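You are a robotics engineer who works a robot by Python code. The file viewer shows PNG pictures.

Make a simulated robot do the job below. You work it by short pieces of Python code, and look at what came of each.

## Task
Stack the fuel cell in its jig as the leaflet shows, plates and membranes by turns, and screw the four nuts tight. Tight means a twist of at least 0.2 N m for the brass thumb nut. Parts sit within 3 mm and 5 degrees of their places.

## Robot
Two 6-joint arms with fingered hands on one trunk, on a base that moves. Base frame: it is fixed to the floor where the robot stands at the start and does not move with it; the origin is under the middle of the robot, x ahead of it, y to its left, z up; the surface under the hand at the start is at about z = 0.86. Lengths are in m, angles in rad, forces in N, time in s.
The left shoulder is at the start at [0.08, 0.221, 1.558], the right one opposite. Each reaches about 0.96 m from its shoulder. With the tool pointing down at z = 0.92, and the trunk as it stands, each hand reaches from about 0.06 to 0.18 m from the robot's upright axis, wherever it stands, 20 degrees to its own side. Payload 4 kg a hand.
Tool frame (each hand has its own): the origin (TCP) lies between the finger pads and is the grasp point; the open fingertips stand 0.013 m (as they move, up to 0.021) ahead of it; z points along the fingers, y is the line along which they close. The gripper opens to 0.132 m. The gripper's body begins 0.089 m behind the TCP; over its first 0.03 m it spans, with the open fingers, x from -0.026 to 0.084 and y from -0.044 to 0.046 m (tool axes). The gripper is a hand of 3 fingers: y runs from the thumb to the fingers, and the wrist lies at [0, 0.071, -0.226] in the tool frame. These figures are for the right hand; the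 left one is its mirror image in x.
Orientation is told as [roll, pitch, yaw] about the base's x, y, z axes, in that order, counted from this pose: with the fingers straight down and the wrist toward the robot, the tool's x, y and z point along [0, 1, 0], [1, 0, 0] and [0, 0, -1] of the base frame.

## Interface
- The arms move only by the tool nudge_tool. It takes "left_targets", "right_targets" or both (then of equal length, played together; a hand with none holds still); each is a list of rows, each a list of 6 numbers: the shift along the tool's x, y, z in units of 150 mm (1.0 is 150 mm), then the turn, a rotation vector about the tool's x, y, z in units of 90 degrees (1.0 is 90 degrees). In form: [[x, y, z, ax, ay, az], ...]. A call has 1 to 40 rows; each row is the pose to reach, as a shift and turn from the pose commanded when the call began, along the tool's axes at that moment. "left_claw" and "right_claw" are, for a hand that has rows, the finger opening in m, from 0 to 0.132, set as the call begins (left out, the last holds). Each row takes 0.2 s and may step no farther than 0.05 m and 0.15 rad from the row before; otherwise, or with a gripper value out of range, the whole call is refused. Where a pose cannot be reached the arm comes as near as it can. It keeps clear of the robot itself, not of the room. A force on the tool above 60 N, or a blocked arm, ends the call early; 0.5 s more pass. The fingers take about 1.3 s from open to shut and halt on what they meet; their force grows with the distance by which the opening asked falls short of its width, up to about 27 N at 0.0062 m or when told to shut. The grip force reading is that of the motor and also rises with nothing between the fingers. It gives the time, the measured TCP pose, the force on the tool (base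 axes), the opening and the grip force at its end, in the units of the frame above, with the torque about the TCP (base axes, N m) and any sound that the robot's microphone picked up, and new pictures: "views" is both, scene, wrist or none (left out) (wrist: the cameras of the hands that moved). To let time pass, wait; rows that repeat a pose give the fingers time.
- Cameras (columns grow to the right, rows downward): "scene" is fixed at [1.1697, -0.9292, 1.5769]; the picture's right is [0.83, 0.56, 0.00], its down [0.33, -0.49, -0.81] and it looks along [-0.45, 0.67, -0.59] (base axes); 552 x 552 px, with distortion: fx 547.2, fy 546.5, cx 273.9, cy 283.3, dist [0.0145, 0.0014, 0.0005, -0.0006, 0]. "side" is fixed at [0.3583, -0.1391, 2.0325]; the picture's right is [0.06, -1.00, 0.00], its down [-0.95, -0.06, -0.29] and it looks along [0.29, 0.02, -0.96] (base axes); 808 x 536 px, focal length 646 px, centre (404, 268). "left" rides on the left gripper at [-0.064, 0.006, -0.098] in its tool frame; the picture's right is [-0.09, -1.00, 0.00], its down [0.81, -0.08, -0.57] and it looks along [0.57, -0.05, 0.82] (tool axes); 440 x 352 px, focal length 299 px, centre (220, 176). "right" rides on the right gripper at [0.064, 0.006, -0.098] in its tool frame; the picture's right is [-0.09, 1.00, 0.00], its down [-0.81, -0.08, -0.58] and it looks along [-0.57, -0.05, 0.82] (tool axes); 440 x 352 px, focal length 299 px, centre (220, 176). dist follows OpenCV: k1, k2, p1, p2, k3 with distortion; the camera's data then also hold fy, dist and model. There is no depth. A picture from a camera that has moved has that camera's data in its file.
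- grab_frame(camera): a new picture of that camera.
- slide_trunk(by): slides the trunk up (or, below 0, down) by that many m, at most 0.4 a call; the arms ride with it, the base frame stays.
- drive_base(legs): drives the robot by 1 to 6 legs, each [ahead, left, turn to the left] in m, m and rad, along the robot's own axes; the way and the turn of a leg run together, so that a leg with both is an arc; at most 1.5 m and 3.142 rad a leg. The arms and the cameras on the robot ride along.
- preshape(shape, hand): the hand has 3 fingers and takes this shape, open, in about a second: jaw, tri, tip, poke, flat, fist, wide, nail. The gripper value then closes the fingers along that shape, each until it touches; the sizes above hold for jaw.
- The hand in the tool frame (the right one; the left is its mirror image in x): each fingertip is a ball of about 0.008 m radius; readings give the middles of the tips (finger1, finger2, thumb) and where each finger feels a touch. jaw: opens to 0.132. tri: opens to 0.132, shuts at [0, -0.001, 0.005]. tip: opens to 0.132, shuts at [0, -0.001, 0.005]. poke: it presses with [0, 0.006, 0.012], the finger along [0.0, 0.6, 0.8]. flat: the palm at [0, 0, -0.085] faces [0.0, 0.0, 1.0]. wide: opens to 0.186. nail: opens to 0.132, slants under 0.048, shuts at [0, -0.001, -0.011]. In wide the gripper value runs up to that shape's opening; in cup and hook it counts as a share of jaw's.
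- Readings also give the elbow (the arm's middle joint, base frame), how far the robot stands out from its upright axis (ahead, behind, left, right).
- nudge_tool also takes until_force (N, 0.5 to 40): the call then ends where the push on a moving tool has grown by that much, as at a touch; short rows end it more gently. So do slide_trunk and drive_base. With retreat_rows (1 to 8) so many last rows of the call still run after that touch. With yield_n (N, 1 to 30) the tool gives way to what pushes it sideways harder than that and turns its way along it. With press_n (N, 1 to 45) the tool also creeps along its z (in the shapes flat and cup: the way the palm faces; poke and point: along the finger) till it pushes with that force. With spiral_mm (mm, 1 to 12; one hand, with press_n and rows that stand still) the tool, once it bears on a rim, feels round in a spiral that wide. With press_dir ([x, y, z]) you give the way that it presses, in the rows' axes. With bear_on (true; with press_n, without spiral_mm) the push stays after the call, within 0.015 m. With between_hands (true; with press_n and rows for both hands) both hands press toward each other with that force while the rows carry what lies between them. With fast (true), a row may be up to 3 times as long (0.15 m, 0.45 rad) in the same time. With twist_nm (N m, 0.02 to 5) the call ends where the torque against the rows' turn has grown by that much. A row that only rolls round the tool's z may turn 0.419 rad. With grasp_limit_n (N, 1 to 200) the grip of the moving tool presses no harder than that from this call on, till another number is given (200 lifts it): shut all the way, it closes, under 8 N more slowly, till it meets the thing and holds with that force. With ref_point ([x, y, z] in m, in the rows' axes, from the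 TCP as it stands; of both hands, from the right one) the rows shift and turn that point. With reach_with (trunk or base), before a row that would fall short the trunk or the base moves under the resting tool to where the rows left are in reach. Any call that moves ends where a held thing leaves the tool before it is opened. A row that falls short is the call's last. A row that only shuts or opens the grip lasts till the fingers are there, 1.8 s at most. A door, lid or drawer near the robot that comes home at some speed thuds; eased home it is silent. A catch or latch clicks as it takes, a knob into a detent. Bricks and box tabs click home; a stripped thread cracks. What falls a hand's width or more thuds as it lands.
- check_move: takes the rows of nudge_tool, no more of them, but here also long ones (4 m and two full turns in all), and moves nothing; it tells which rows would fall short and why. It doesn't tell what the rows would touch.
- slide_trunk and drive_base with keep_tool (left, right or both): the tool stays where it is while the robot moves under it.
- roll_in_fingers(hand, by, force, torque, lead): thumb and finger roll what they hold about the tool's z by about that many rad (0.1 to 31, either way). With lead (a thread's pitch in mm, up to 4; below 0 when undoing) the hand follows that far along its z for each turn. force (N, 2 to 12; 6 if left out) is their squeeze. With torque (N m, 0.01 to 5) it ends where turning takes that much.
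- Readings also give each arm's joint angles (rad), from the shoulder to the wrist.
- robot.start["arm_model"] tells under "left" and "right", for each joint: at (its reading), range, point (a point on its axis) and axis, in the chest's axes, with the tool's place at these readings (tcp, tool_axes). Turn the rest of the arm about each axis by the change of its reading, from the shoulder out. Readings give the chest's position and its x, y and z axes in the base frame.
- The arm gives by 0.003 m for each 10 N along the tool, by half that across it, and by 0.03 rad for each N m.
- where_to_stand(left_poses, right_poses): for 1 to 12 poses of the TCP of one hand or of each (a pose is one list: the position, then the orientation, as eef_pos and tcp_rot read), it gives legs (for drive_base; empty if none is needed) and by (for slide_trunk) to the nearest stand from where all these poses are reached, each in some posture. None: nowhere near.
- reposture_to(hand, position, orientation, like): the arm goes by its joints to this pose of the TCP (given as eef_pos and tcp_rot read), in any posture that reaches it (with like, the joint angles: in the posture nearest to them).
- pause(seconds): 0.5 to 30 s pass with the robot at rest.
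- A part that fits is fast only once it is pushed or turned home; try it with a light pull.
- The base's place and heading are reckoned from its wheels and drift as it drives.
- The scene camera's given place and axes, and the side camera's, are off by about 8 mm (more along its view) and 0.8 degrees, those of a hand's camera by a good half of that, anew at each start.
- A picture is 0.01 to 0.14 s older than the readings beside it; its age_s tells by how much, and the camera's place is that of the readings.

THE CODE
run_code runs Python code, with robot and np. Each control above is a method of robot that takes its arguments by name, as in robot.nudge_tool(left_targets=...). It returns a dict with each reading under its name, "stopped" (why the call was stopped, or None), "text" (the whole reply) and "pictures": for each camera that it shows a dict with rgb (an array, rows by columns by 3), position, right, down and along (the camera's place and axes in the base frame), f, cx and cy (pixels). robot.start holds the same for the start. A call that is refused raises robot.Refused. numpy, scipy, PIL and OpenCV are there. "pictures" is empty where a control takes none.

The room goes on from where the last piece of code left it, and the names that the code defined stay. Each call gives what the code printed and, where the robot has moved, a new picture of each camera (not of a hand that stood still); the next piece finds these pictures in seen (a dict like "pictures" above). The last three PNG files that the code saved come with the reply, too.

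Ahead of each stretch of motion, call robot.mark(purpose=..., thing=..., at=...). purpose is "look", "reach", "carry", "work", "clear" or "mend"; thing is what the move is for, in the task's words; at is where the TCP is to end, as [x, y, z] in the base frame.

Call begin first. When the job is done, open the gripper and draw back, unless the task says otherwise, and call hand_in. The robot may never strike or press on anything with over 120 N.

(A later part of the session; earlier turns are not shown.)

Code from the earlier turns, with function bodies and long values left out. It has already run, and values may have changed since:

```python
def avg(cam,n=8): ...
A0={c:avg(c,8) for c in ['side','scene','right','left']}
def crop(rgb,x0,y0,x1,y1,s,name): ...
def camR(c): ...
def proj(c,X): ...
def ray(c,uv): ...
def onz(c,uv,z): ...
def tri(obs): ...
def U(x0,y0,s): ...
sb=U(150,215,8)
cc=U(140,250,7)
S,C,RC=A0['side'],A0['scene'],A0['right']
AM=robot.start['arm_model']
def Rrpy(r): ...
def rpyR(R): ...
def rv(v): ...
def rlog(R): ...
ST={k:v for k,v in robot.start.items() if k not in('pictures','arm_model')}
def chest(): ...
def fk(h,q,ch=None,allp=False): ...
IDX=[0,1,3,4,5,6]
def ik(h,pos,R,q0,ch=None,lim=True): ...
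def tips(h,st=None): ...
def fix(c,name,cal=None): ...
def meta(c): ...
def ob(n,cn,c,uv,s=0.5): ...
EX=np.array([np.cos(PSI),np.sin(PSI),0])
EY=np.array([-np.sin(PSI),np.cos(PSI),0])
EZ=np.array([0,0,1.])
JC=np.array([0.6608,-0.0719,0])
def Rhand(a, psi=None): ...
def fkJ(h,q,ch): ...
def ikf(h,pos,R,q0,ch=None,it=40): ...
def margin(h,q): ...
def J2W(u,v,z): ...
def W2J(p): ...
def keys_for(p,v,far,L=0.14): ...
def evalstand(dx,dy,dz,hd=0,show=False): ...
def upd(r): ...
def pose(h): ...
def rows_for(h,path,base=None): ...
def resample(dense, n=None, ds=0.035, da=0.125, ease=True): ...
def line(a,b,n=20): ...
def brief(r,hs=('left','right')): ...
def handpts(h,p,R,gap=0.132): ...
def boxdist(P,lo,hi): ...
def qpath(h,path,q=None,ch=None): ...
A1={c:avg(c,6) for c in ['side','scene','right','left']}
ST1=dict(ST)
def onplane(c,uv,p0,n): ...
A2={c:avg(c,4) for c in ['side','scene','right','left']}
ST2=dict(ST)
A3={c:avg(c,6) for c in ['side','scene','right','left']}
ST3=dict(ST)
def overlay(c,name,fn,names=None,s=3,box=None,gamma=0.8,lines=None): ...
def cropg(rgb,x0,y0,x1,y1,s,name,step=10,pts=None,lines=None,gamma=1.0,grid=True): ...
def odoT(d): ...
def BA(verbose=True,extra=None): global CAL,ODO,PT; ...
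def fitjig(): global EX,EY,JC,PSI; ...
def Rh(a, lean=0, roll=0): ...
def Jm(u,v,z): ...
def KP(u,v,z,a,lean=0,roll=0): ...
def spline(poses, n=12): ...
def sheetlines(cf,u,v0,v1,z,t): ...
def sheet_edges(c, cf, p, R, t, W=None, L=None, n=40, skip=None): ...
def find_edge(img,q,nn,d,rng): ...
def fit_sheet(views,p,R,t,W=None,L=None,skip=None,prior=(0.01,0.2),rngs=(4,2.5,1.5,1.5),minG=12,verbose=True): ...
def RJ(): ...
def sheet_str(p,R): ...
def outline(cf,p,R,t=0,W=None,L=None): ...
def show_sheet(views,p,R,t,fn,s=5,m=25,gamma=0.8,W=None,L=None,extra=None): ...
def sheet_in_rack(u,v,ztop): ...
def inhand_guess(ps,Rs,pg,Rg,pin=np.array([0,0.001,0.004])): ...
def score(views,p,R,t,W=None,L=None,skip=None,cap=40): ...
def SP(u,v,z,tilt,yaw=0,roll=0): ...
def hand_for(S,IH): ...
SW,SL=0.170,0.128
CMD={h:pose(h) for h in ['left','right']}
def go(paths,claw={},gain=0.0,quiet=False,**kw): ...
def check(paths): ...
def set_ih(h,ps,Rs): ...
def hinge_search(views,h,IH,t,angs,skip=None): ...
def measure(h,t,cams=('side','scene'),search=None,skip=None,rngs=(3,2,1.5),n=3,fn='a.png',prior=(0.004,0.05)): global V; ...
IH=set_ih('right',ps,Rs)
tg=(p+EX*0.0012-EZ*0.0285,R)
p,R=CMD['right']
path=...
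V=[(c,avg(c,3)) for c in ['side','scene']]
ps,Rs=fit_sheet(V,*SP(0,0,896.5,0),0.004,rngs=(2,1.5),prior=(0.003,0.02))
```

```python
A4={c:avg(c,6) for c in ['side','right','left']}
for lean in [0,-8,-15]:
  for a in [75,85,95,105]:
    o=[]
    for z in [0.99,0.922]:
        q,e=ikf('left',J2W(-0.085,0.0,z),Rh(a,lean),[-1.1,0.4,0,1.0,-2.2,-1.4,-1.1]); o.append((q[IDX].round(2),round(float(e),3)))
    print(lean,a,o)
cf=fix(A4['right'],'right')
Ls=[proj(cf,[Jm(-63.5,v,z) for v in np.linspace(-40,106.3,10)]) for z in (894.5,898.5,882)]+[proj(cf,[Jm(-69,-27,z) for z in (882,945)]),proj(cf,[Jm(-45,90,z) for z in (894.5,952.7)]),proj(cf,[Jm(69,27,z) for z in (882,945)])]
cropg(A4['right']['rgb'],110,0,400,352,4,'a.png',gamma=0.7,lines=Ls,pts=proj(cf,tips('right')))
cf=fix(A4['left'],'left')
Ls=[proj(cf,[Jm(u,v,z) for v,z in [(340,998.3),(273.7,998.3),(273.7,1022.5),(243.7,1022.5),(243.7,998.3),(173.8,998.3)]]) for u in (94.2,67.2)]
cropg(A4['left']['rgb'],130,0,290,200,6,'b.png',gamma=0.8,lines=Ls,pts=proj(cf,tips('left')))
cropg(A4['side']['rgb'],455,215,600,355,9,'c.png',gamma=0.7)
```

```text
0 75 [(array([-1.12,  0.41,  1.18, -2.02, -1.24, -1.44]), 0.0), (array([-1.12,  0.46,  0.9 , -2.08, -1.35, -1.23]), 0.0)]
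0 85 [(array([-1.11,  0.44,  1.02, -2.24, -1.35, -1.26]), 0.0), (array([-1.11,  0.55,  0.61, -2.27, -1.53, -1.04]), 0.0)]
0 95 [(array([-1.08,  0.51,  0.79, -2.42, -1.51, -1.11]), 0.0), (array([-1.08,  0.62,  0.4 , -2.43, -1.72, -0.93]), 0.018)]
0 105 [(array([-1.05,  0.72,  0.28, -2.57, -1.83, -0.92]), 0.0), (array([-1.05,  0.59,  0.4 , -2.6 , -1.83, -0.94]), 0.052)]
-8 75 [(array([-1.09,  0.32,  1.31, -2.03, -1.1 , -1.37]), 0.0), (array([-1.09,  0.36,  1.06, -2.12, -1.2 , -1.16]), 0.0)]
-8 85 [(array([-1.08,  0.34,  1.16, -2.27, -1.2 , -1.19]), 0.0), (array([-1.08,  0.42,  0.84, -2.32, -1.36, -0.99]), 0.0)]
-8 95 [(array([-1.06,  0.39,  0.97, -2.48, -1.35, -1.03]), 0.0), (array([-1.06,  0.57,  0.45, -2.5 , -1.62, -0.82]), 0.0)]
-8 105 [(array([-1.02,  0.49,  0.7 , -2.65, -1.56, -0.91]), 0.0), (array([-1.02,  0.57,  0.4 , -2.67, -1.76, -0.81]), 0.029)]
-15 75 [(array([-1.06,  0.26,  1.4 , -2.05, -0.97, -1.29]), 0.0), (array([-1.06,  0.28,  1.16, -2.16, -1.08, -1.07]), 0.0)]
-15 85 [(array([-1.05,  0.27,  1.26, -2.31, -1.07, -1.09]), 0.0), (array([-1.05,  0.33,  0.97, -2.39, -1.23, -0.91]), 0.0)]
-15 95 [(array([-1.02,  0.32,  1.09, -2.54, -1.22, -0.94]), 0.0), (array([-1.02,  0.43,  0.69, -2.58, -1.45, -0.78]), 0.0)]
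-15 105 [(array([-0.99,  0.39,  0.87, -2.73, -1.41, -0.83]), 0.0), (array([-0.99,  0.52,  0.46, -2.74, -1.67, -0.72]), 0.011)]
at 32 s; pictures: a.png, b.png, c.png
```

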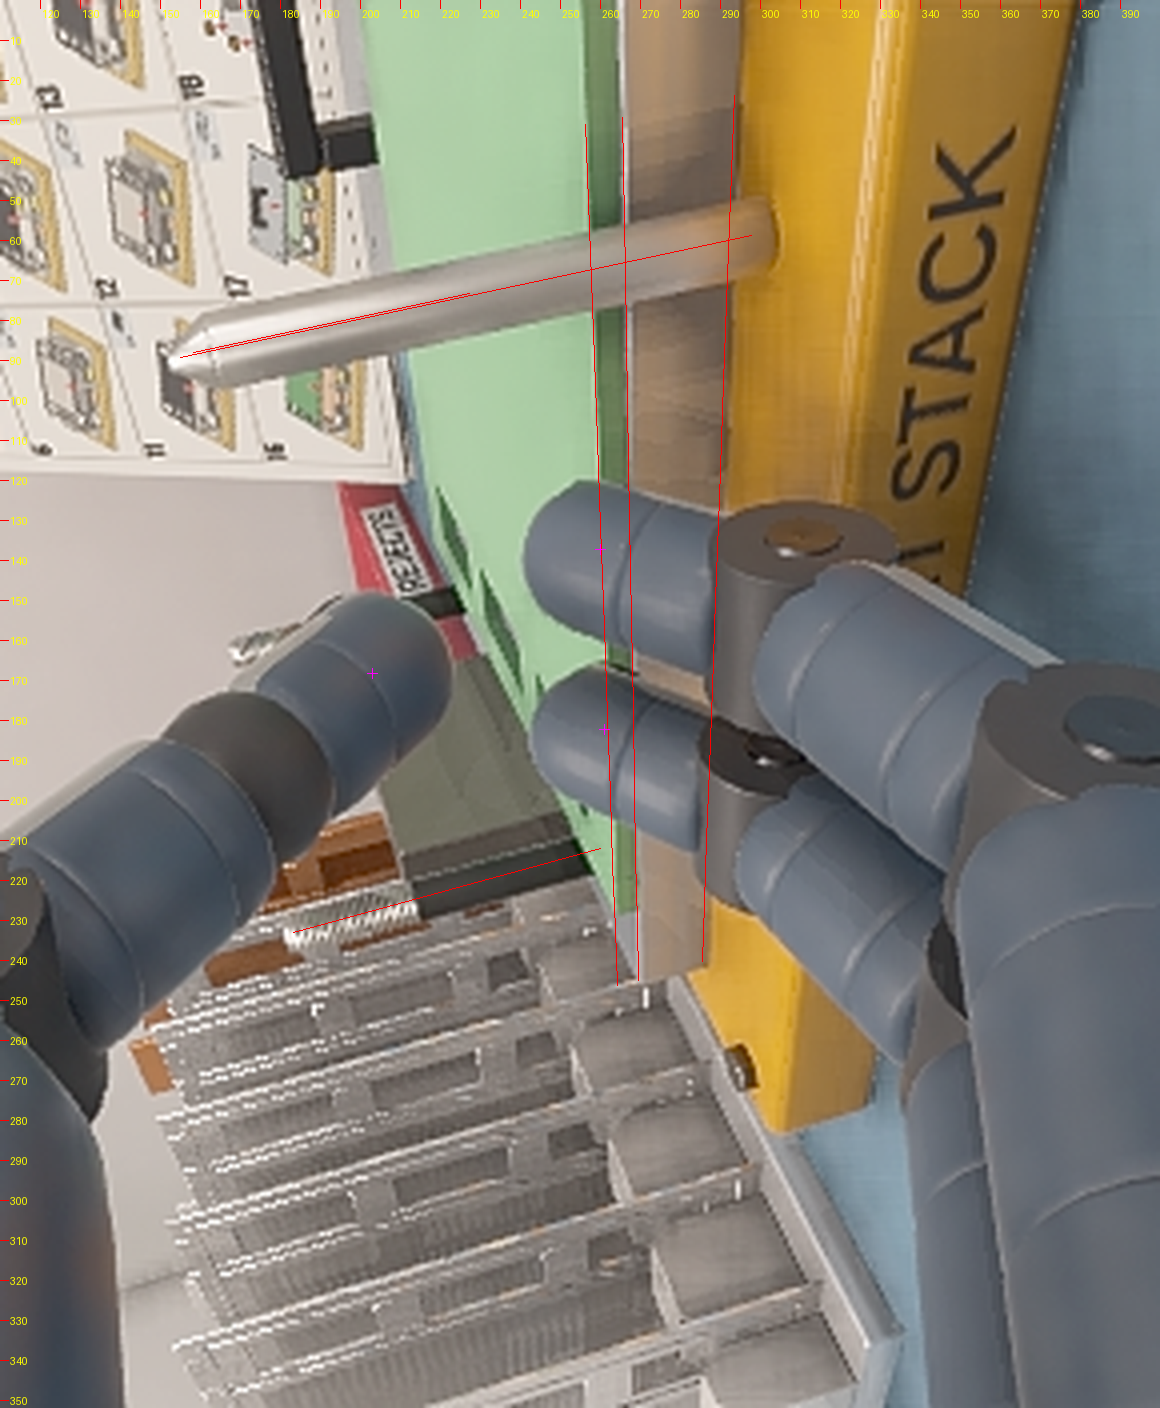

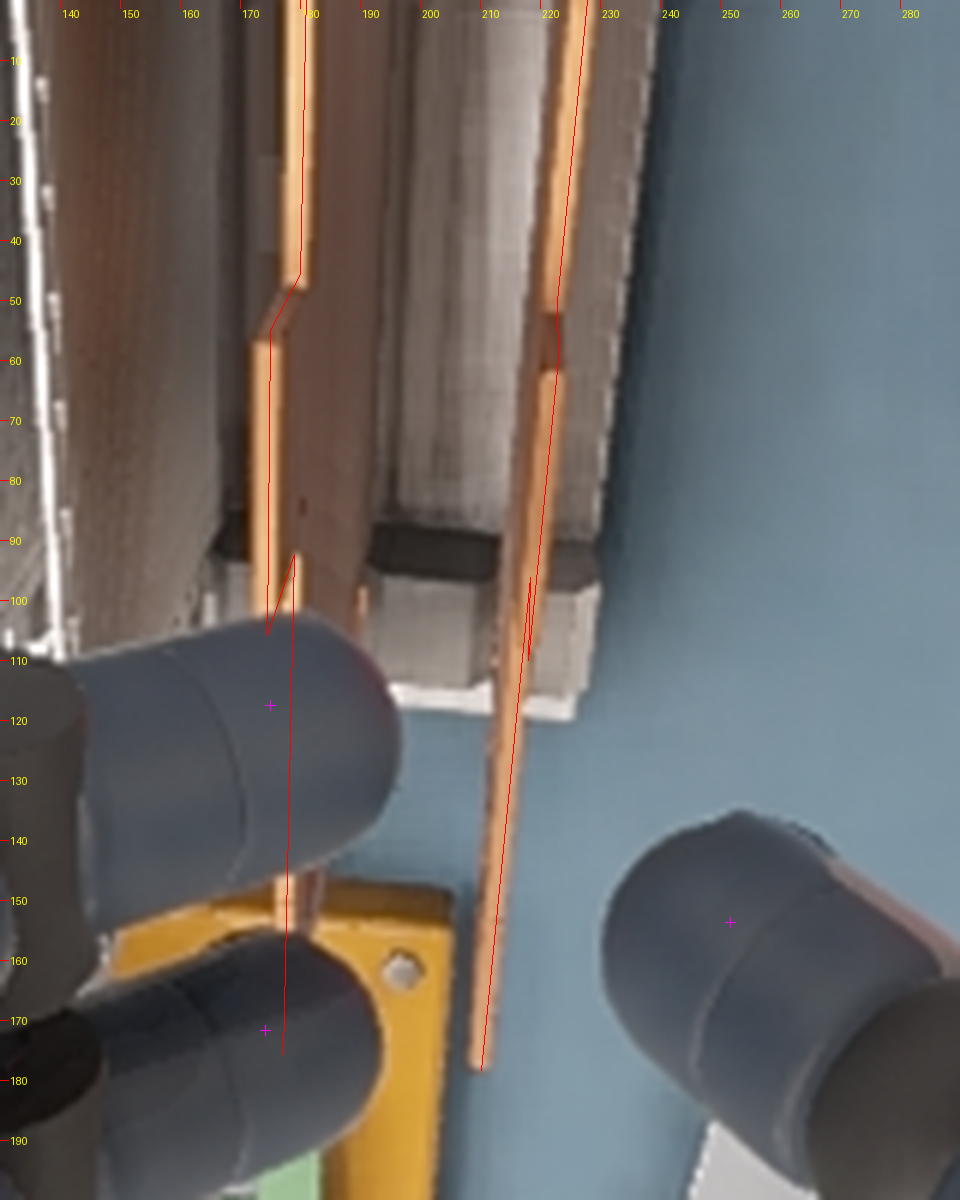

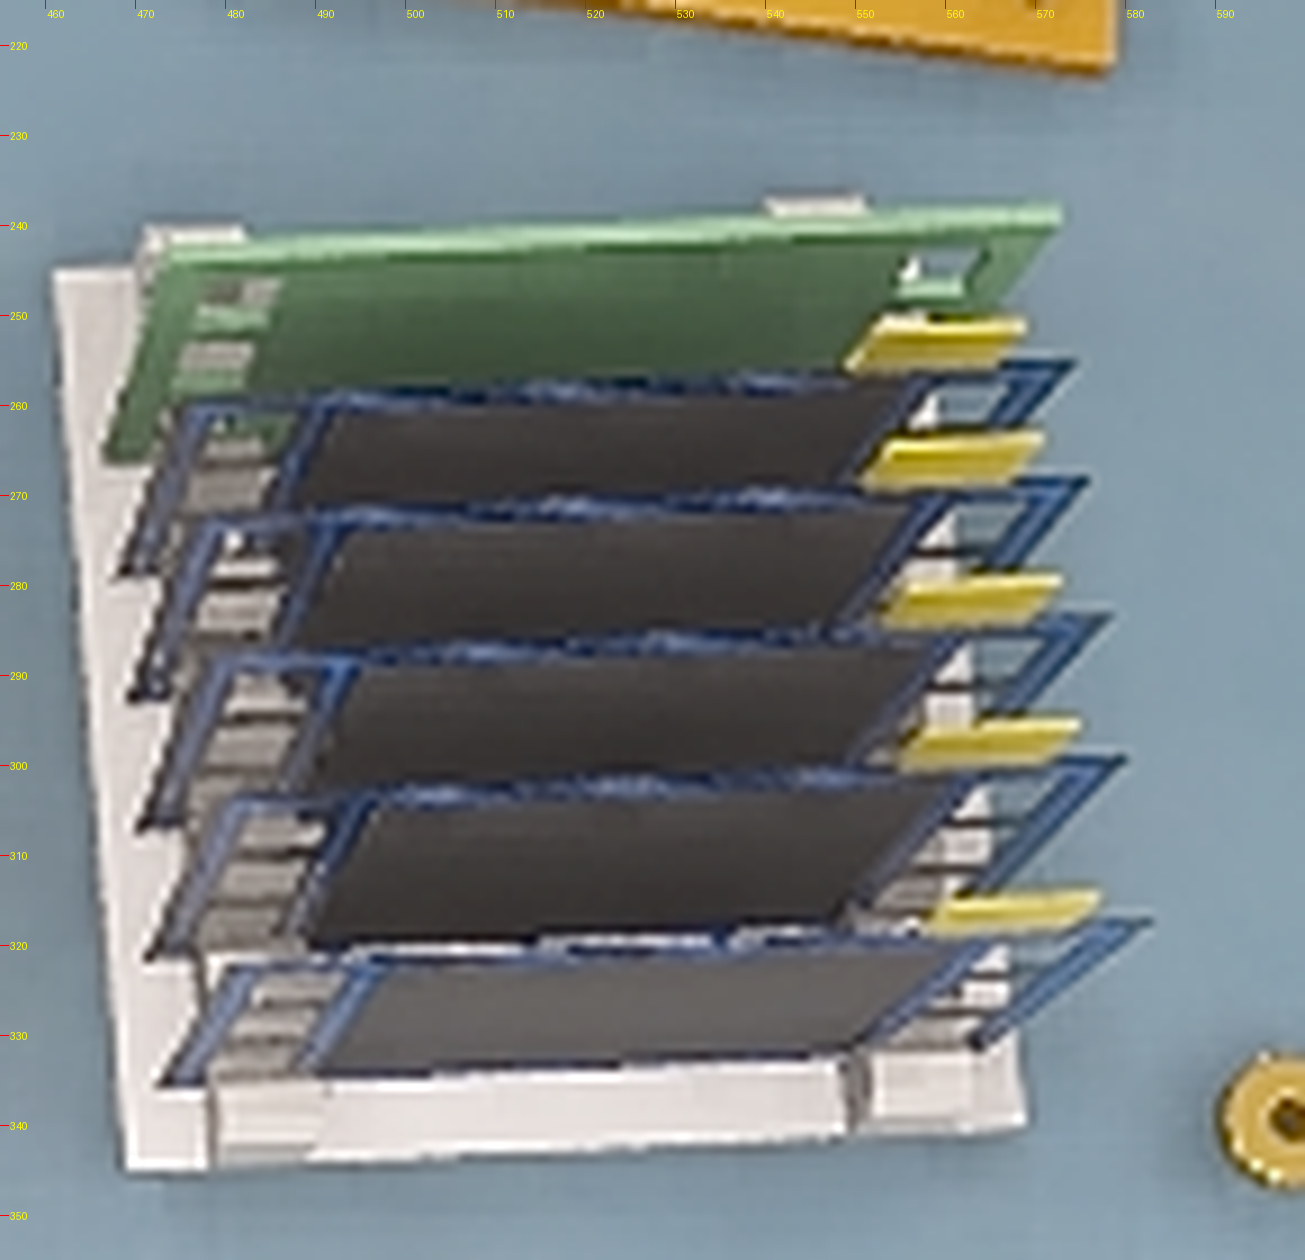

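```python
Sf=fix(S,'side'); s9b=U(455,215,9)
TAB={}
for n,f,a,b in [('m5',s9b,(878,323),(1026,321)),('m4',s9b,(893,441),(1045,436)),('m3',s9b,(908,587),(1062,581)),('m2',s9b,(925,728),(1081,723)),('m1',s9b,(940,903),(1101,896)),
   ('p6',sb,(165,357),(305,352)),('p5',sb,(157,485),(298,478)),('p4',sb,(148,611),(290,604)),('p3',sb,(140,742),(282,735)),('p2',sb,(133,871),(274,864)),('p1',sb,(122,1004),(265,998)),('cu2',sb,(446,98),(577,92)),('cu1',sb,(440,220),(574,214))]:
    A,Bb=[W2J(onz(Sf,f(*x),1.0225))*1000 for x in (a,b)]; TAB[n]=(A+Bb)/2; print(n,A.round(1),Bb.round(1),TAB[n].round(1))
for n,a,b in [('m5',(188,405),(1076,364)),('m4',(203,525),(1089,481)),('m3',(216,660),(1112,616)),('m2',(233,803),(1127,760)),('m1',(228,968),(1153,919))]:
    print(n,[(W2J(onz(Sf,s9b(*x),0.9983))*1000).round(1) for x in (a,b)])
for n,a,b in [('cu2',(146,157),(945,118)),('cu1',(137,276),(941,240)),('p6',(128,398),(940,358)),('p1',(88,1030),(925,990))]:
    print(n,[(W2J(onz(Sf,sb(*x),0.9983))*1000).round(1) for x in (a,b)])
# tab top from the left hand camera and from the scene camera
cf=fix(A4['left'],'left'); l6=U(130,0,6)
for n,a,u in [('cu2 tab top left',(553,371),94),('cu2 tab root left',(554,312),94),('cu1 tab top left',(267,341),67),('cu1 root',(294,288),67),('cu1 root right',(296,553),67)]:
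    print(n,[(W2J(onz(cf,l6(*a),z))*1000).round(1) for z in ((1.021,1.0225,1.024) if 'top' in n else (0.9983,))])
Cf=fix(C,'scene')
for n,a,b in [('m1',s9b(1101,896),cc(251,309)),('m1',s9b(940,903),cc(318,251)),('m5',s9b(1026,321),cc(622,447)),('m5',s9b(878,323),cc(692,370))]: print(n,(W2J(tri([(Sf,a),(Cf,b)])[0])*1000).round(1))
```

```text
m5 [  27.2 -300.3 1022.5] [  26.4 -327.4 1022.5] [  26.8 -313.8 1022.5]
m4 [   4.5 -300.4 1022.5] [   4.2 -328.2 1022.5] [   4.4 -314.3 1022.5]
m3 [ -23.2 -300.  1022.5] [ -23.3 -328.  1022.5] [ -23.2 -314.  1022.5]
m2 [ -49.5 -300.1 1022.5] [ -49.8 -328.2 1022.5] [ -49.7 -314.1 1022.5]
m1 [ -81.6 -299.1 1022.5] [ -81.6 -327.9 1022.5] [ -81.6 -313.5 1022.5]
p6 [  39.8  328.1 1022.5] [  39.7  299.5 1022.5] [  39.8  313.8 1022.5]
p5 [  12.4  328.  1022.5] [  12.6  299.4 1022.5] [  12.5  313.7 1022.5]
p4 [ -14.2  328.2 1022.5] [ -14.   299.6 1022.5] [ -14.1  313.9 1022.5]
p3 [ -41.4  328.1 1022.5] [ -41.2  299.7 1022.5] [ -41.3  313.9 1022.5]
p2 [ -67.8  327.8 1022.5] [ -67.6  299.8 1022.5] [ -67.7  313.8 1022.5]
p1 [ -94.6  328.3 1022.5] [ -94.7  300.1 1022.5] [ -94.6  314.2 1022.5]
cu2 [  94.2  273.1 1022.5] [  94.3  245.8 1022.5] [  94.3  259.5 1022.5]
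cu1 [  67.2  273.1 1022.5] [  67.3  245.4 1022.5] [  67.3  259.3 1022.5]
m5 [array([  24.7, -175.9,  998.3]), array([  25.4, -342.6,  998.3])]
m4 [array([   1.2, -176.9,  998.3]), array([   2.5, -342.2,  998.3])]
m3 [array([ -24.8, -177.2,  998.3]), array([ -23.7, -343.3,  998.3])]
m2 [array([ -52. , -178.2,  998.3]), array([ -51.1, -342.6,  998.3])]
m1 [array([ -82.6, -174.9,  998.3]), array([ -81. , -343.7,  998.3])]
cu2 [array([ 93.1, 343.7, 998.3]), array([ 94.4, 174.1, 998.3])]
cu1 [array([ 66.3, 344. , 998.3]), array([ 66.9, 174.4, 998.3])]
p6 [array([ 39.3, 344.1, 998.3]), array([ 40.6, 174.2, 998.3])]
p1 [array([-94.7, 343.6, 998.3]), array([-94. , 174.8, 998.3])]
cu2 tab top left [array([  93.7,  272.4, 1021. ]), array([  93.7,  272.8, 1022.5]), array([  93.6,  273.2, 1024. ])]
cu2 tab root left [array([ 93.9, 272.7, 998.3])]
cu1 tab top left [array([  66.6,  272.4, 1021. ]), array([  66.8,  272.8, 1022.5]), array([  67. ,  273.2, 1024. ])]
cu1 root [array([ 66.5, 272.3, 998.3])]
cu1 root right [array([ 67.3, 243.9, 998.3])]
m1 [ -81.5 -328.  1022. ]
m1 [ -81.7 -299.6 1021.3]
m5 [  26.3 -328.4 1020.6]
m5 [  26.9 -299.8 1023.8]
at 32 s; pictures: none, as the robot has not moved
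```

```python
def handpts(h,p,R,gap=0.010):
    g=gap*1000; sx=1 if h=='right' else -1; L=[]
    F=[(8+g/2,5,8),(24+0.42*g,-11,8.5),(38.5+0.25*g,-42,10),(30,-88,11)]; T=[(-9-g/2,4,8.5),(-21-0.45*g,-11,9),(-41-0.33*g,-41.5,11),(-31,-88,12)]
    for x,Ch in [(12,F),(-12,F),(0,T)]:
        for a,b in zip(Ch[:-1],Ch[1:]):
            for t in np.linspace(0,1,5): L.append([x,*(np.array(a)+(np.array(b)-np.array(a))*t)])
    L+=[[0,0,-122,50],[sx*69,6,-110,21],[-sx*42,0,-130,16]]+[[0,71*t,-140-86*t,48] for t in (0.3,0.65,1)]
    L=np.array(L,float)/1000; return np.c_[p+L[:,:3]@R.T,L[:,3]]
INRACK={'m1':-81.6,'m2':-50.5,'m3':-23.8,'m4':3.2,'m5':26,'g1':55.3,'p1':-94.6,'p2':-67.7,'p3':-41.3,'p4':-14.1,'p5':12.5,'p6':39.8,'cu1':67,'cu2':94}
TH={'m':1.5,'g':4,'p':1.5,'c':3}; STACK=898.5
def obstacles(skip=()):
    B={'table':([-152,-900,800],[600,900,866]),'jig':([-88,-122,866],[88,122,882]),'stack':([-64,-107,882],[64,107,STACK]),'blockL':([-28,93,882],[28,107,927]),'blockR':([-28,-107,882],[28,-93,927]),
       'rackL':([-110,167,866],[110,351,894]),'rackR':([-96,-351,866],[96,-167,894]),'pinN':([-73,-31,882],[-65,-23,946]),'pinF':([65,23,882],[73,31,946])}
    for a in(-45,45):
        for b in(-90,90): B['rod%d%d'%(a,b)]=([a-4,b-4,882],[a+4,b+4,953])
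    for n,u in INRACK.items():
        t=TH[n[0]]/2; vc=-258.8 if n[0] in 'mg' else 258.8; B[n]=([u-t,vc-85,870],[u+t,vc+85,998.3])
        if n[0]!='g':
            vt=vc+{'m':-55,'p':55,'c':0}[n[0]]; B[n+'tab']=([u-t,vt-14,998],[u+t,vt+14,1022.3])
    return {k:v for k,v in B.items() if k.replace('tab','') not in skip}
def clearance(P,skip=()):
    Q=np.c_[(P[:,:3]-JC)@EX,(P[:,:3]-JC)@EY,P[:,2]]*1000; best=(1e9,None)
    for k,(lo,hi) in obstacles(skip).items():
        d=np.maximum(np.maximum(np.array(lo)-Q,Q-np.array(hi)),0); m=(np.linalg.norm(d,axis=1)-P[:,3]*1000).min()
        if m<best[0]: best=(round(float(m),1),k)
    return best
def sheetpts(ps,Rs,t=0.002):
    a,b=np.meshgrid(np.linspace(-SL/2,SL/2,33),np.linspace(-SW/2,SW/2,43)); X=np.c_[a.ravel(),b.ravel(),0*a.ravel()]
    return np.c_[ps+X@Rs.T,np.full(len(X),t/2)]
def review(h,path,IHs=None,gap=0.01,skip=(),every=1):
    Q=qpath(h,path); rg=np.array(AM[h]['range'])[IDX]
    for i,(p,R) in enumerate(path):
        if i%every and i!=len(path)-1: continue
        m=np.minimum(Q[i,:6]-rg[:,0],rg[:,1]-Q[i,:6]); s=clearance(sheetpts(p+R@IHs[0],R@IHs[1]),skip) if IHs else ''
        print(i,(W2J(p)*1000).round(0),Q[i,:6].round(2),'marg %.2f j%d'%(m.min(),m.argmin()),'ERR' if Q[i,6]>1e-3 else '','hand',clearance(handpts(h,p,R,gap),skip),s)
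LEAN_CU=-4
pl=resample(spline([CMD['left'],KP(96.8,258.8,1040,-15,LEAN_CU)]),n=5)
pr=resample(spline([CMD['right'],KP(-112,-20,975,72,5),KP(-122,-120,1045,55,3),KP(-100,-260,1062,24,0),KP(-83,-313.6,1046,8,0)]),ds=0.035,da=0.12)
review('left',pl); review('right',pr); check({'left':pl,'right':pr})
```

```text
0 [  91.  258. 1095.] [-0.31  0.84  1.49 -0.25 -1.69 -2.83] marg 0.17 j5  hand (60.3, 'cu2tab') 
1 [  93.  258. 1080.] [-0.3   0.85  1.42 -0.21 -1.69 -2.81] marg 0.19 j5  hand (45.4, 'cu2tab') 
2 [  95.  259. 1061.] [-0.27  0.87  1.33 -0.16 -1.69 -2.8 ] marg 0.21 j5  hand (26.2, 'cu2tab') 
3 [  96.  259. 1047.] [-0.26  0.88  1.25 -0.12 -1.68 -2.79] marg 0.22 j5  hand (13.3, 'cu2tab') 
4 [  97.  259. 1040.] [-0.25  0.89  1.21 -0.1  -1.68 -2.78] marg 0.22 j5  hand (8.7, 'cu2tab') 
0 [-99.   1. 933.] [ 0.22 -0.4   1.91  2.53 -0.63  0.73] marg 0.33 j3  hand (18.7, 'pinN') 
1 [-107.   -7.  954.] [ 0.27 -0.43  2.01  2.36 -0.6   0.91] marg 0.50 j3  hand (24.0, 'pinN') 
2 [-112.  -24.  980.] [ 0.36 -0.42  2.12  2.08 -0.57  1.23] marg 0.45 j2  hand (35.1, 'pinN') 
3 [-115.  -47. 1003.] [ 0.44 -0.39  2.2   1.76 -0.59  1.58] marg 0.36 j2  hand (53.3, 'pinN') 
4 [-117.  -72. 1023.] [ 0.52 -0.33  2.27  1.48 -0.67  1.9 ] marg 0.29 j2  hand (75.6, 'pinN') 
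5 [-120. -100. 1038.] [ 0.6  -0.25  2.32  1.27 -0.79  2.16] marg 0.25 j2  hand (69.8, 'm1') 
6 [-123. -131. 1047.] [ 0.66 -0.15  2.33  1.11 -0.93  2.34] marg 0.24 j2  hand (56.1, 'm1') 
7 [-121. -162. 1053.] [ 0.7  -0.03  2.3   0.99 -1.08  2.47] marg 0.26 j2  hand (52.0, 'm1') 
8 [-116. -191. 1057.] [ 0.72  0.1   2.26  0.9  -1.22  2.56] marg 0.31 j2  hand (53.3, 'm1') 
9 [-110. -219. 1060.] [ 0.72  0.22  2.18  0.82 -1.34  2.61] marg 0.38 j2  hand (53.5, 'm1') 
10 [-104. -246. 1062.] [ 0.72  0.33  2.09  0.76 -1.45  2.63] marg 0.37 j5  hand (51.3, 'm1tab') 
11 [ -97. -270. 1061.] [ 0.71  0.43  1.99  0.7  -1.54  2.64] marg 0.37 j5  hand (35.0, 'm1tab') 
12 [ -91. -292. 1056.] [ 0.7   0.52  1.87  0.63 -1.6   2.62] marg 0.38 j5  hand (24.4, 'm1tab') 
13 [ -86. -307. 1050.] [ 0.69  0.58  1.77  0.58 -1.64  2.6 ] marg 0.37 j4  hand (17.1, 'm1tab') 
14 [ -83. -314. 1046.] [ 0.69  0.61  1.72  0.56 -1.65  2.6 ] marg 0.36 j4  hand (13.2, 'm1tab') 
right hand would fall short: row 3, 4, 5, 6, 7, 8, 9, 10, 11, 12, 13, 14, 15 (row 3: the arm would meet the robot's body; short by 0.031 m and 0.052 rad; another posture of the arm reaches the last pose; with reach_with the robot looks for a place from which the rows are in reach)
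left fingertips at the last pose, as now bent (base frame): [[0.714, 0.206, 1.038], [0.717, 0.182, 1.04], [0.745, 0.197, 1.032]]
right fingertips at the last pose, as now bent (base frame): [[0.602, -0.404, 1.039], [0.599, -0.38, 1.039], [0.625, -0.389, 1.043]]
at 32 s; pictures: scene, side
```

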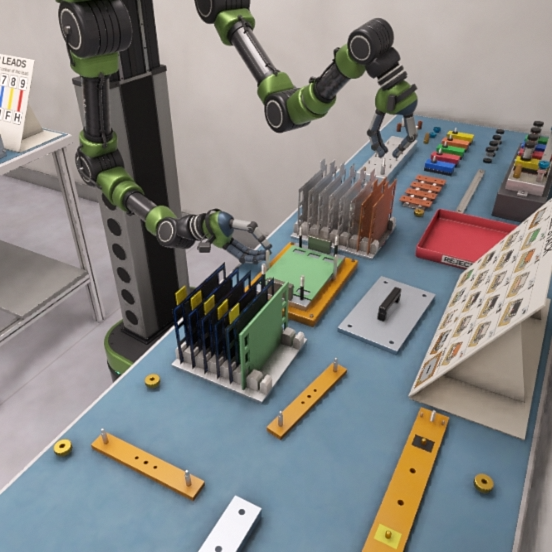

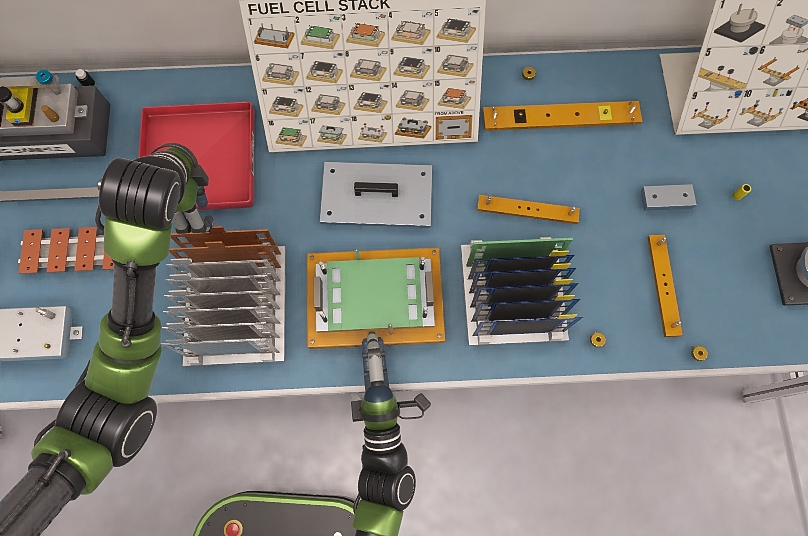

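```python
def okpath(h,poses):
    t=robot.check_move(**{h+'_targets':rows_for(h,poses,CMD[h])})['text'].split('\n')[0]; return t
cp,cR=chest()
for lean in [0,-6]:
 for z in [925,990]:
  for u in [-60,-80,-100,-120]:
    tgt=KP(u,-55,z,77,lean); via=KP(-40,-30,z+10,77,lean)
    q=qpath('right',[via,tgt])[-1]; qq=np.zeros(7); qq[IDX]=q[:6]; el=fk('right',qq,allp=True)[2][3]-cp
    print(lean,z,u,q[:6].round(2),'elbow',el.round(3),okpath('right',[via,tgt])[:110])
```

```text
0 925 -60 [ 0.31 -0.27  1.77  2.52 -0.67  0.7 ] elbow [ 0.016 -0.202 -0.372] every row is in reach
0 925 -80 [ 0.34 -0.31  1.81  2.5  -0.7   0.74] elbow [-0.    -0.195 -0.368] every row is in reach
0 925 -100 [ 0.38 -0.36  1.84  2.47 -0.73  0.77] elbow [-0.015 -0.186 -0.364] every row is in reach
0 925 -120 [ 0.42 -0.41  1.88  2.44 -0.76  0.8 ] elbow [-0.029 -0.175 -0.359] right hand would fall short: row 2 (row 2: the arm would meet the robot's body; short by 0.004 m and 0.0 rad; 
0 990 -60 [ 0.31 -0.28  1.97  2.34 -0.53  0.92] elbow [ 0.011 -0.201 -0.371] every row is in reach
0 990 -80 [ 0.34 -0.33  2.01  2.33 -0.56  0.95] elbow [-0.006 -0.193 -0.367] every row is in reach
0 990 -100 [ 0.38 -0.38  2.05  2.31 -0.59  0.97] elbow [-0.021 -0.183 -0.362] every row is in reach
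0 990 -120 [ 0.42 -0.43  2.08  2.29 -0.63  1.  ] elbow [-0.036 -0.172 -0.357] right hand would fall short: row 2 (row 2: the arm would meet the robot's body; short by 0.016 m and 0.0 rad; 
-6 925 -60 [ 0.23 -0.29  1.79  2.75 -0.59  0.42] elbow [ 0.007 -0.206 -0.37 ] every row is in reach
-6 925 -80 [ 0.25 -0.34  1.82  2.72 -0.61  0.45] elbow [-0.01  -0.199 -0.367] every row is in reach
-6 925 -100 [ 0.28 -0.38  1.86  2.68 -0.64  0.49] elbow [-0.026 -0.192 -0.362] every row is in reach
-6 925 -120 [ 0.32 -0.43  1.89  2.65 -0.67  0.53] elbow [-0.041 -0.183 -0.357] right hand would fall short: row 2 (row 2: the arm would meet the robot's body; short by 0.012 m and 0.0 rad; 
-6 990 -60 [ 0.23 -0.3   1.99  2.59 -0.42  0.59] elbow [ 0.002 -0.204 -0.369] every row is in reach
-6 990 -80 [ 0.25 -0.35  2.03  2.56 -0.45  0.63] elbow [-0.016 -0.198 -0.365] every row is in reach
-6 990 -100 [ 0.28 -0.4   2.06  2.53 -0.48  0.67] elbow [-0.033 -0.19  -0.36 ] every row is in reach
-6 990 -120 [ 0.32 -0.45  2.1   2.5  -0.51  0.7 ] elbow [-0.049 -0.18  -0.354] right hand would fall short: row 2 (row 2: the arm would meet the robot's body; short by 0.016 m and 0.0 rad;
at 32 s; pictures: scene, side
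```

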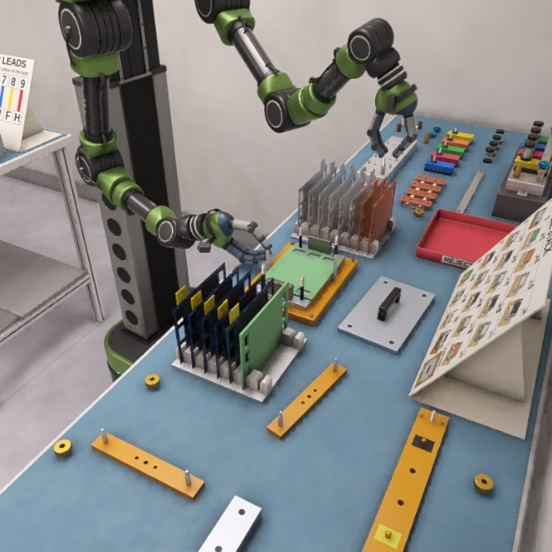

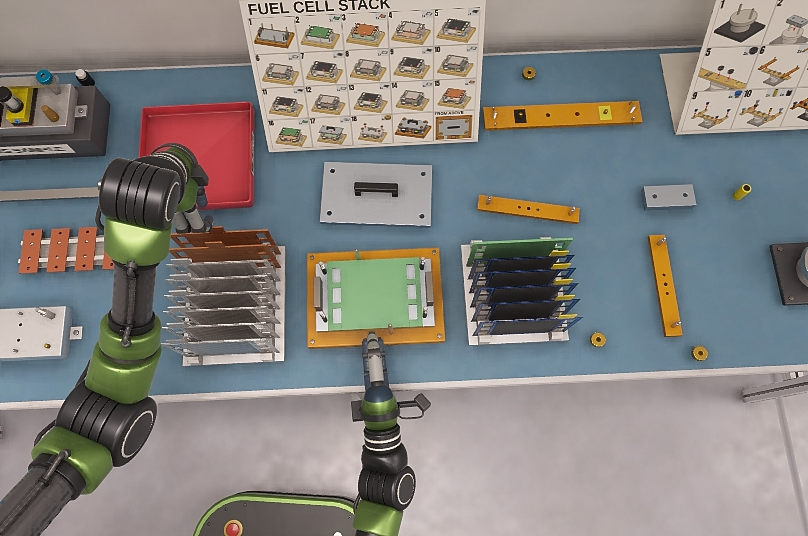

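```python
pr=resample(spline([CMD['right'],KP(-94,-12,975,69,5),KP(-88,-115,1045,48,3),KP(-86,-260,1062,20,0),KP(-83,-313.6,1046,8,0)]),ds=0.035,da=0.12)
pl=resample(spline([CMD['left'],KP(96.8,258.8,1040,-15,LEAN_CU)]),n=8)
review('right',pr,every=2)
if check({'left':pl,'right':pr}):
    robot.mark(purpose="reach",thing="copper plate's tab (left hand), first membrane's tab (right hand)",at=list(map(float,Jm(96,258.8,1016))))
    r=go({'left':pl,'right':pr},claw={'left':0.010,'right':0.009},gain=0.5)
    def tabview(h,n,fn,u=None,vt=None):
        c=avg(h,3); cf=fix(c,h); u=INRACK[n] if u is None else u
        vc=-258.8 if n[0] in 'mg' else 258.8; vt=vt or vc+{'m':-55,'p':55,'c':0,'g':0}[n[0]]; zt=1022.3 if n[0]!='g' else 998.3; t=TH[n[0]]/2
        Ls=[proj(cf,[Jm(uu,v,z) for v,z in [(vt+30,998.3),(vt+14,998.3),(vt+14,zt),(vt-14,zt),(vt-14,998.3),(vc-85,998.3)]]) for uu in (u-t,u+t)]
        cropg(c['rgb'],130,40,330,240,5,fn,gamma=0.7,lines=Ls,pts=proj(cf,tips(h))); print(h,[(W2J(p)*1000).round(1) for p in tips(h)]); return c
    Bl=tabview('left','cu2','a.png'); Br=tabview('right','m1','b.png')
```

```text
0 [-95.   3. 933.] [ 0.21 -0.4   1.92  2.52 -0.6   0.74] marg 0.34 j3  hand (16.3, 'pinN') 
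2 [-94. -19. 985.] [ 0.3  -0.38  2.15  1.83 -0.47  1.46] marg 0.42 j2  hand (23.7, 'pinN') 
4 [ -90.  -68. 1025.] [ 0.44 -0.24  2.28  1.12 -0.67  2.24] marg 0.28 j2  hand (65.1, 'rod-45-90') 
6 [ -88. -127. 1048.] [ 0.55 -0.02  2.29  0.86 -1.01  2.56] marg 0.28 j2  hand (43.1, 'm1') 
8 [ -87. -191. 1057.] [ 0.63  0.21  2.19  0.75 -1.3   2.66] marg 0.34 j5  hand (41.0, 'm1') 
10 [ -86. -254. 1062.] [ 0.67  0.43  2.    0.66 -1.53  2.66] marg 0.34 j5  hand (39.4, 'm1tab') 
12 [ -84. -304. 1051.] [ 0.69  0.58  1.77  0.58 -1.64  2.61] marg 0.37 j4  hand (17.0, 'm1tab') 
13 [ -83. -314. 1046.] [ 0.69  0.61  1.72  0.56 -1.65  2.6 ] marg 0.36 j4  hand (13.2, 'm1tab') 
every row is in reach
t 35.6 stopped: None
  left J [  97.5  259.7 1040.4] err [0.7 0.9 0.4] [ 0.1   0.01 -0.04] F [-0.5, -0.5, -0.3] M [0.03, 0.02, 0.01] gap 0.0104 grip 0.0 q [-0.25  0.88  1.25 -0.1  -1.7  -2.78]
  right J [ -82.6 -313.5 1044.8] err [ 0.4  0.1 -1.2] [ 0.   -0.19  0.16] F [0.0, -0.7, 0.3] M [0.0, -0.01, 0.0] gap 0.0104 grip 0.1 q [ 0.7   0.6   1.74  0.57 -1.66  2.6 ]
left [array([  83.7,  270.8, 1038.2]), array([  83. ,  247.3, 1039.2]), array([ 110.3,  259.8, 1033.1])]
right [array([ -93.5, -325.2, 1037.6]), array([ -95.4, -301.1, 1037.8]), array([ -68.5, -312.7, 1042.5])]
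at 36 s; pictures: scene, right, left, side, a.png, b.png
```

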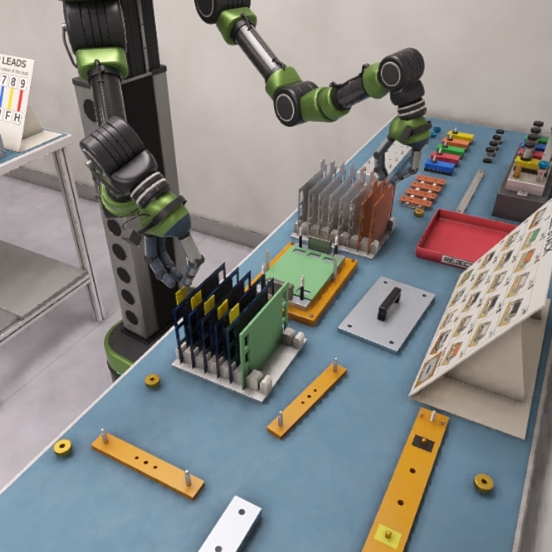

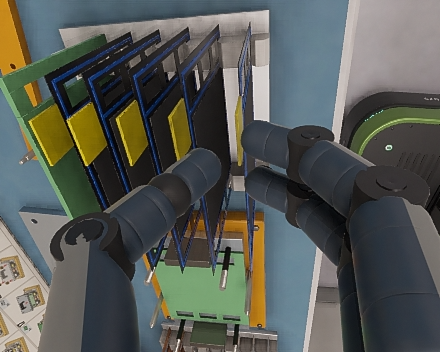

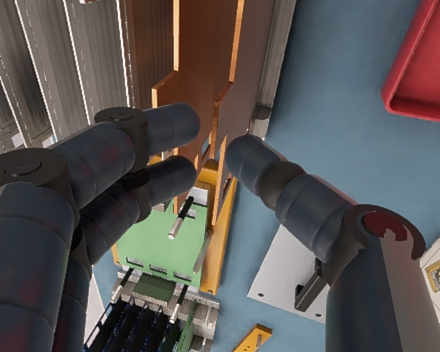

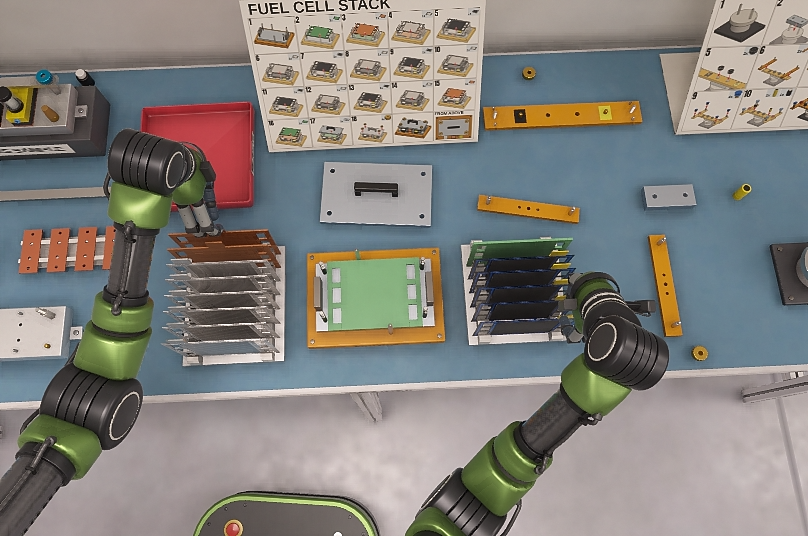

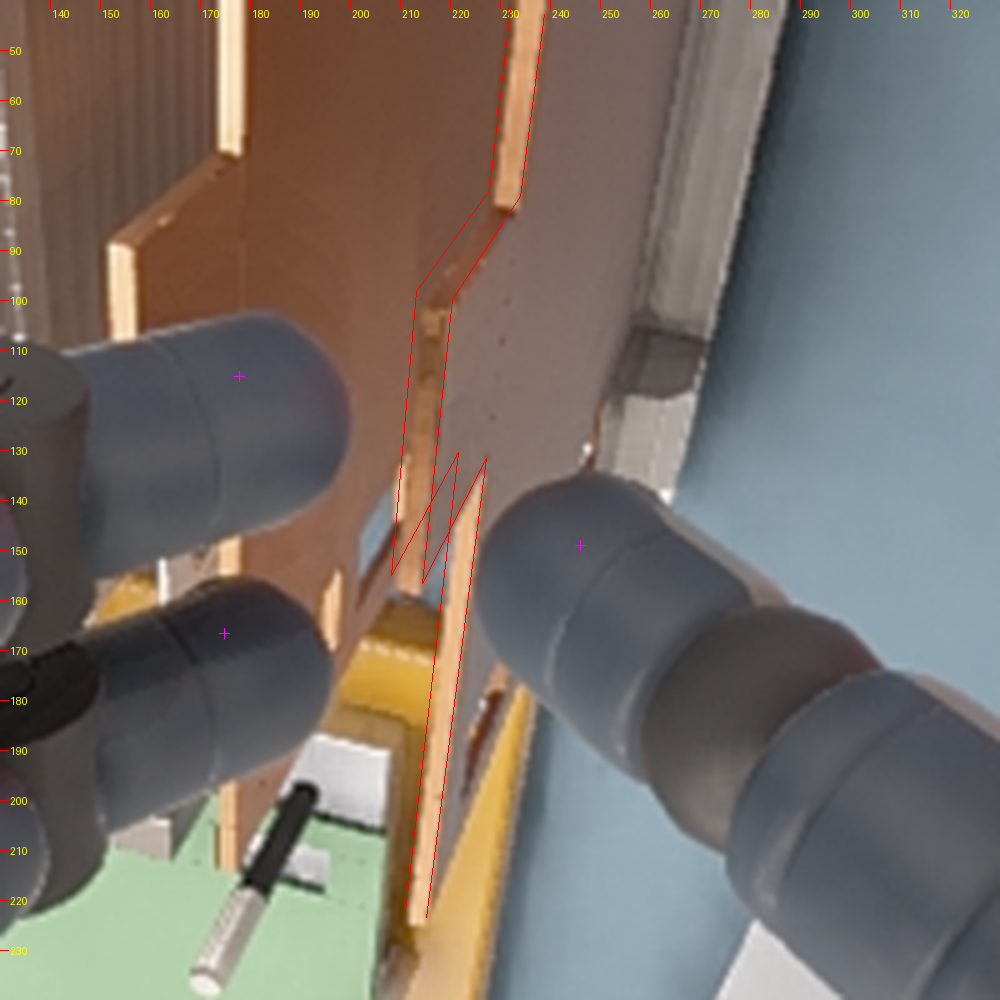

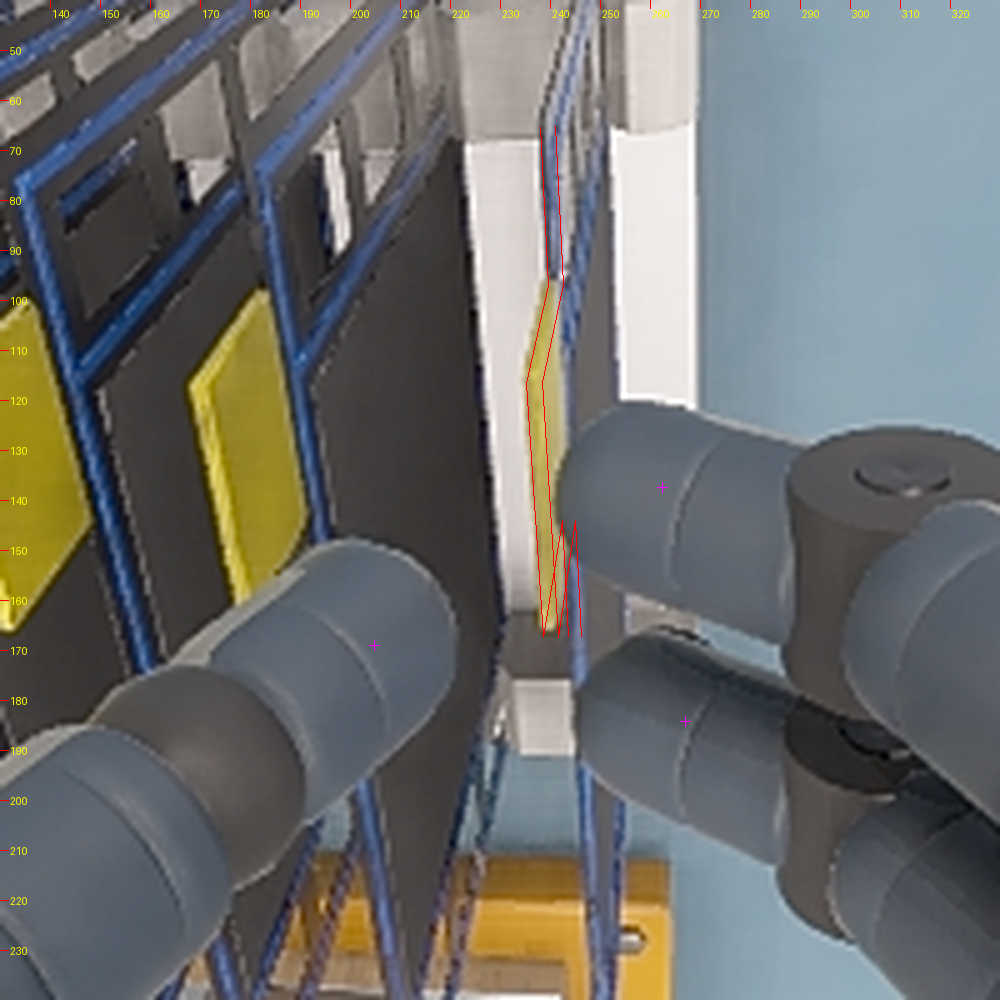

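```python
def rel(c,st,h):
    p=np.array(st[h+'_eef_pos']);R=Rrpy(st[h+'_tcp_rot']); return (R.T@(np.array(c['position'])-p)*1000).round(2),(R.T@camR(c).T)[:,[0,2]].T.ravel().round(4)
for c,st in [(A0['left'],robot.start),(A1['left'],ST1),(A2['left'],ST2),(A3['left'],ST3),(Bl,ST)]: print('L',*rel(c,st,'left'),st['left_fingertips'])
for c,st in [(A0['right'],robot.start),(A1['right'],ST1),(A2['right'],ST2),(A3['right'],ST3),(Br,ST)]: print('R',*rel(c,st,'right'),st['right_fingertips'])
for i in range(3):
    c=robot.grab_frame(camera='left')['pictures']['left']; print(c['position'],c['along'])
```

```text
L [-65.81   7.24 -98.51] [-0.0918 -0.9958  0.0007  0.5722 -0.0522  0.8185] [[-0.0119, 0.0744, 0.0055], [0.0114, 0.0744, 0.0049], [-0.0003, -0.0749, 0.0034]]
L [-64.48   5.5  -97.47] [-0.0931 -0.9957 -0.0009  0.572  -0.0542  0.8185] [[-0.0115, 0.014, 0.006], [0.0118, 0.0139, 0.0046], [-0.0002, -0.0162, 0.004]]
L [-62.35   4.44 -98.84] [-0.0934 -0.9956  0.0011  0.5727 -0.0528  0.8181] [[-0.0115, 0.014, 0.006], [0.0118, 0.0139, 0.0046], [-0.0002, -0.0162, 0.004]]
L [-63.34   5.22 -98.47] [-0.0937 -0.9956  0.0014  0.5715 -0.0527  0.8189] [[-0.0115, 0.014, 0.006], [0.0118, 0.0139, 0.0046], [-0.0002, -0.0162, 0.004]]
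L [-62.41   5.39 -98.59] [-0.093  -0.9957 -0.0013  0.5741 -0.0547  0.817 ] [[-0.0115, 0.0128, 0.0049], [0.012, 0.0137, 0.0057], [-0.0004, -0.0143, 0.0037]]
R [ 64.71   6.04 -97.11] [-0.0929  0.9957 -0.0002 -0.5719 -0.0532  0.8186] [[0.0112, 0.0749, 0.0059], [-0.0123, 0.0741, 0.0043], [-0.0004, -0.074, 0.0039]]
R [ 63.35   7.23 -98.52] [-0.0933  0.9956  0.0019 -0.572  -0.0552  0.8184] [[0.0119, 0.0148, 0.0064], [-0.0116, 0.0144, 0.006], [-0.0001, -0.0173, 0.0043]]
R [ 63.7    6.89 -98.15] [-0.0939  0.9956  0.0005 -0.5737 -0.0545  0.8173] [[0.0119, 0.0148, 0.0064], [-0.0116, 0.0144, 0.006], [-0.0001, -0.0173, 0.0043]]
R [ 63.59   4.31 -98.11] [-0.0966  0.9953 -0.0013 -0.5732 -0.0546  0.8176] [[0.0119, 0.0148, 0.0064], [-0.0116, 0.0144, 0.006], [-0.0001, -0.0173, 0.0043]]
R [ 63.85   4.73 -98.58] [-0.0933  0.9956 -0.0024 -0.5727 -0.0517  0.8182] [[0.0116, 0.0119, 0.0056], [-0.0125, 0.0136, 0.0051], [-0.0008, -0.0136, 0.0043]]
[0.7423 0.2683 1.1327] [-0.0812 -0.6404 -0.7638]
[0.7423 0.2683 1.1327] [-0.0812 -0.6404 -0.7638]
[0.7423 0.2683 1.1327] [-0.0812 -0.6404 -0.7638]
at 36 s; pictures: none, as the robot has not moved
```

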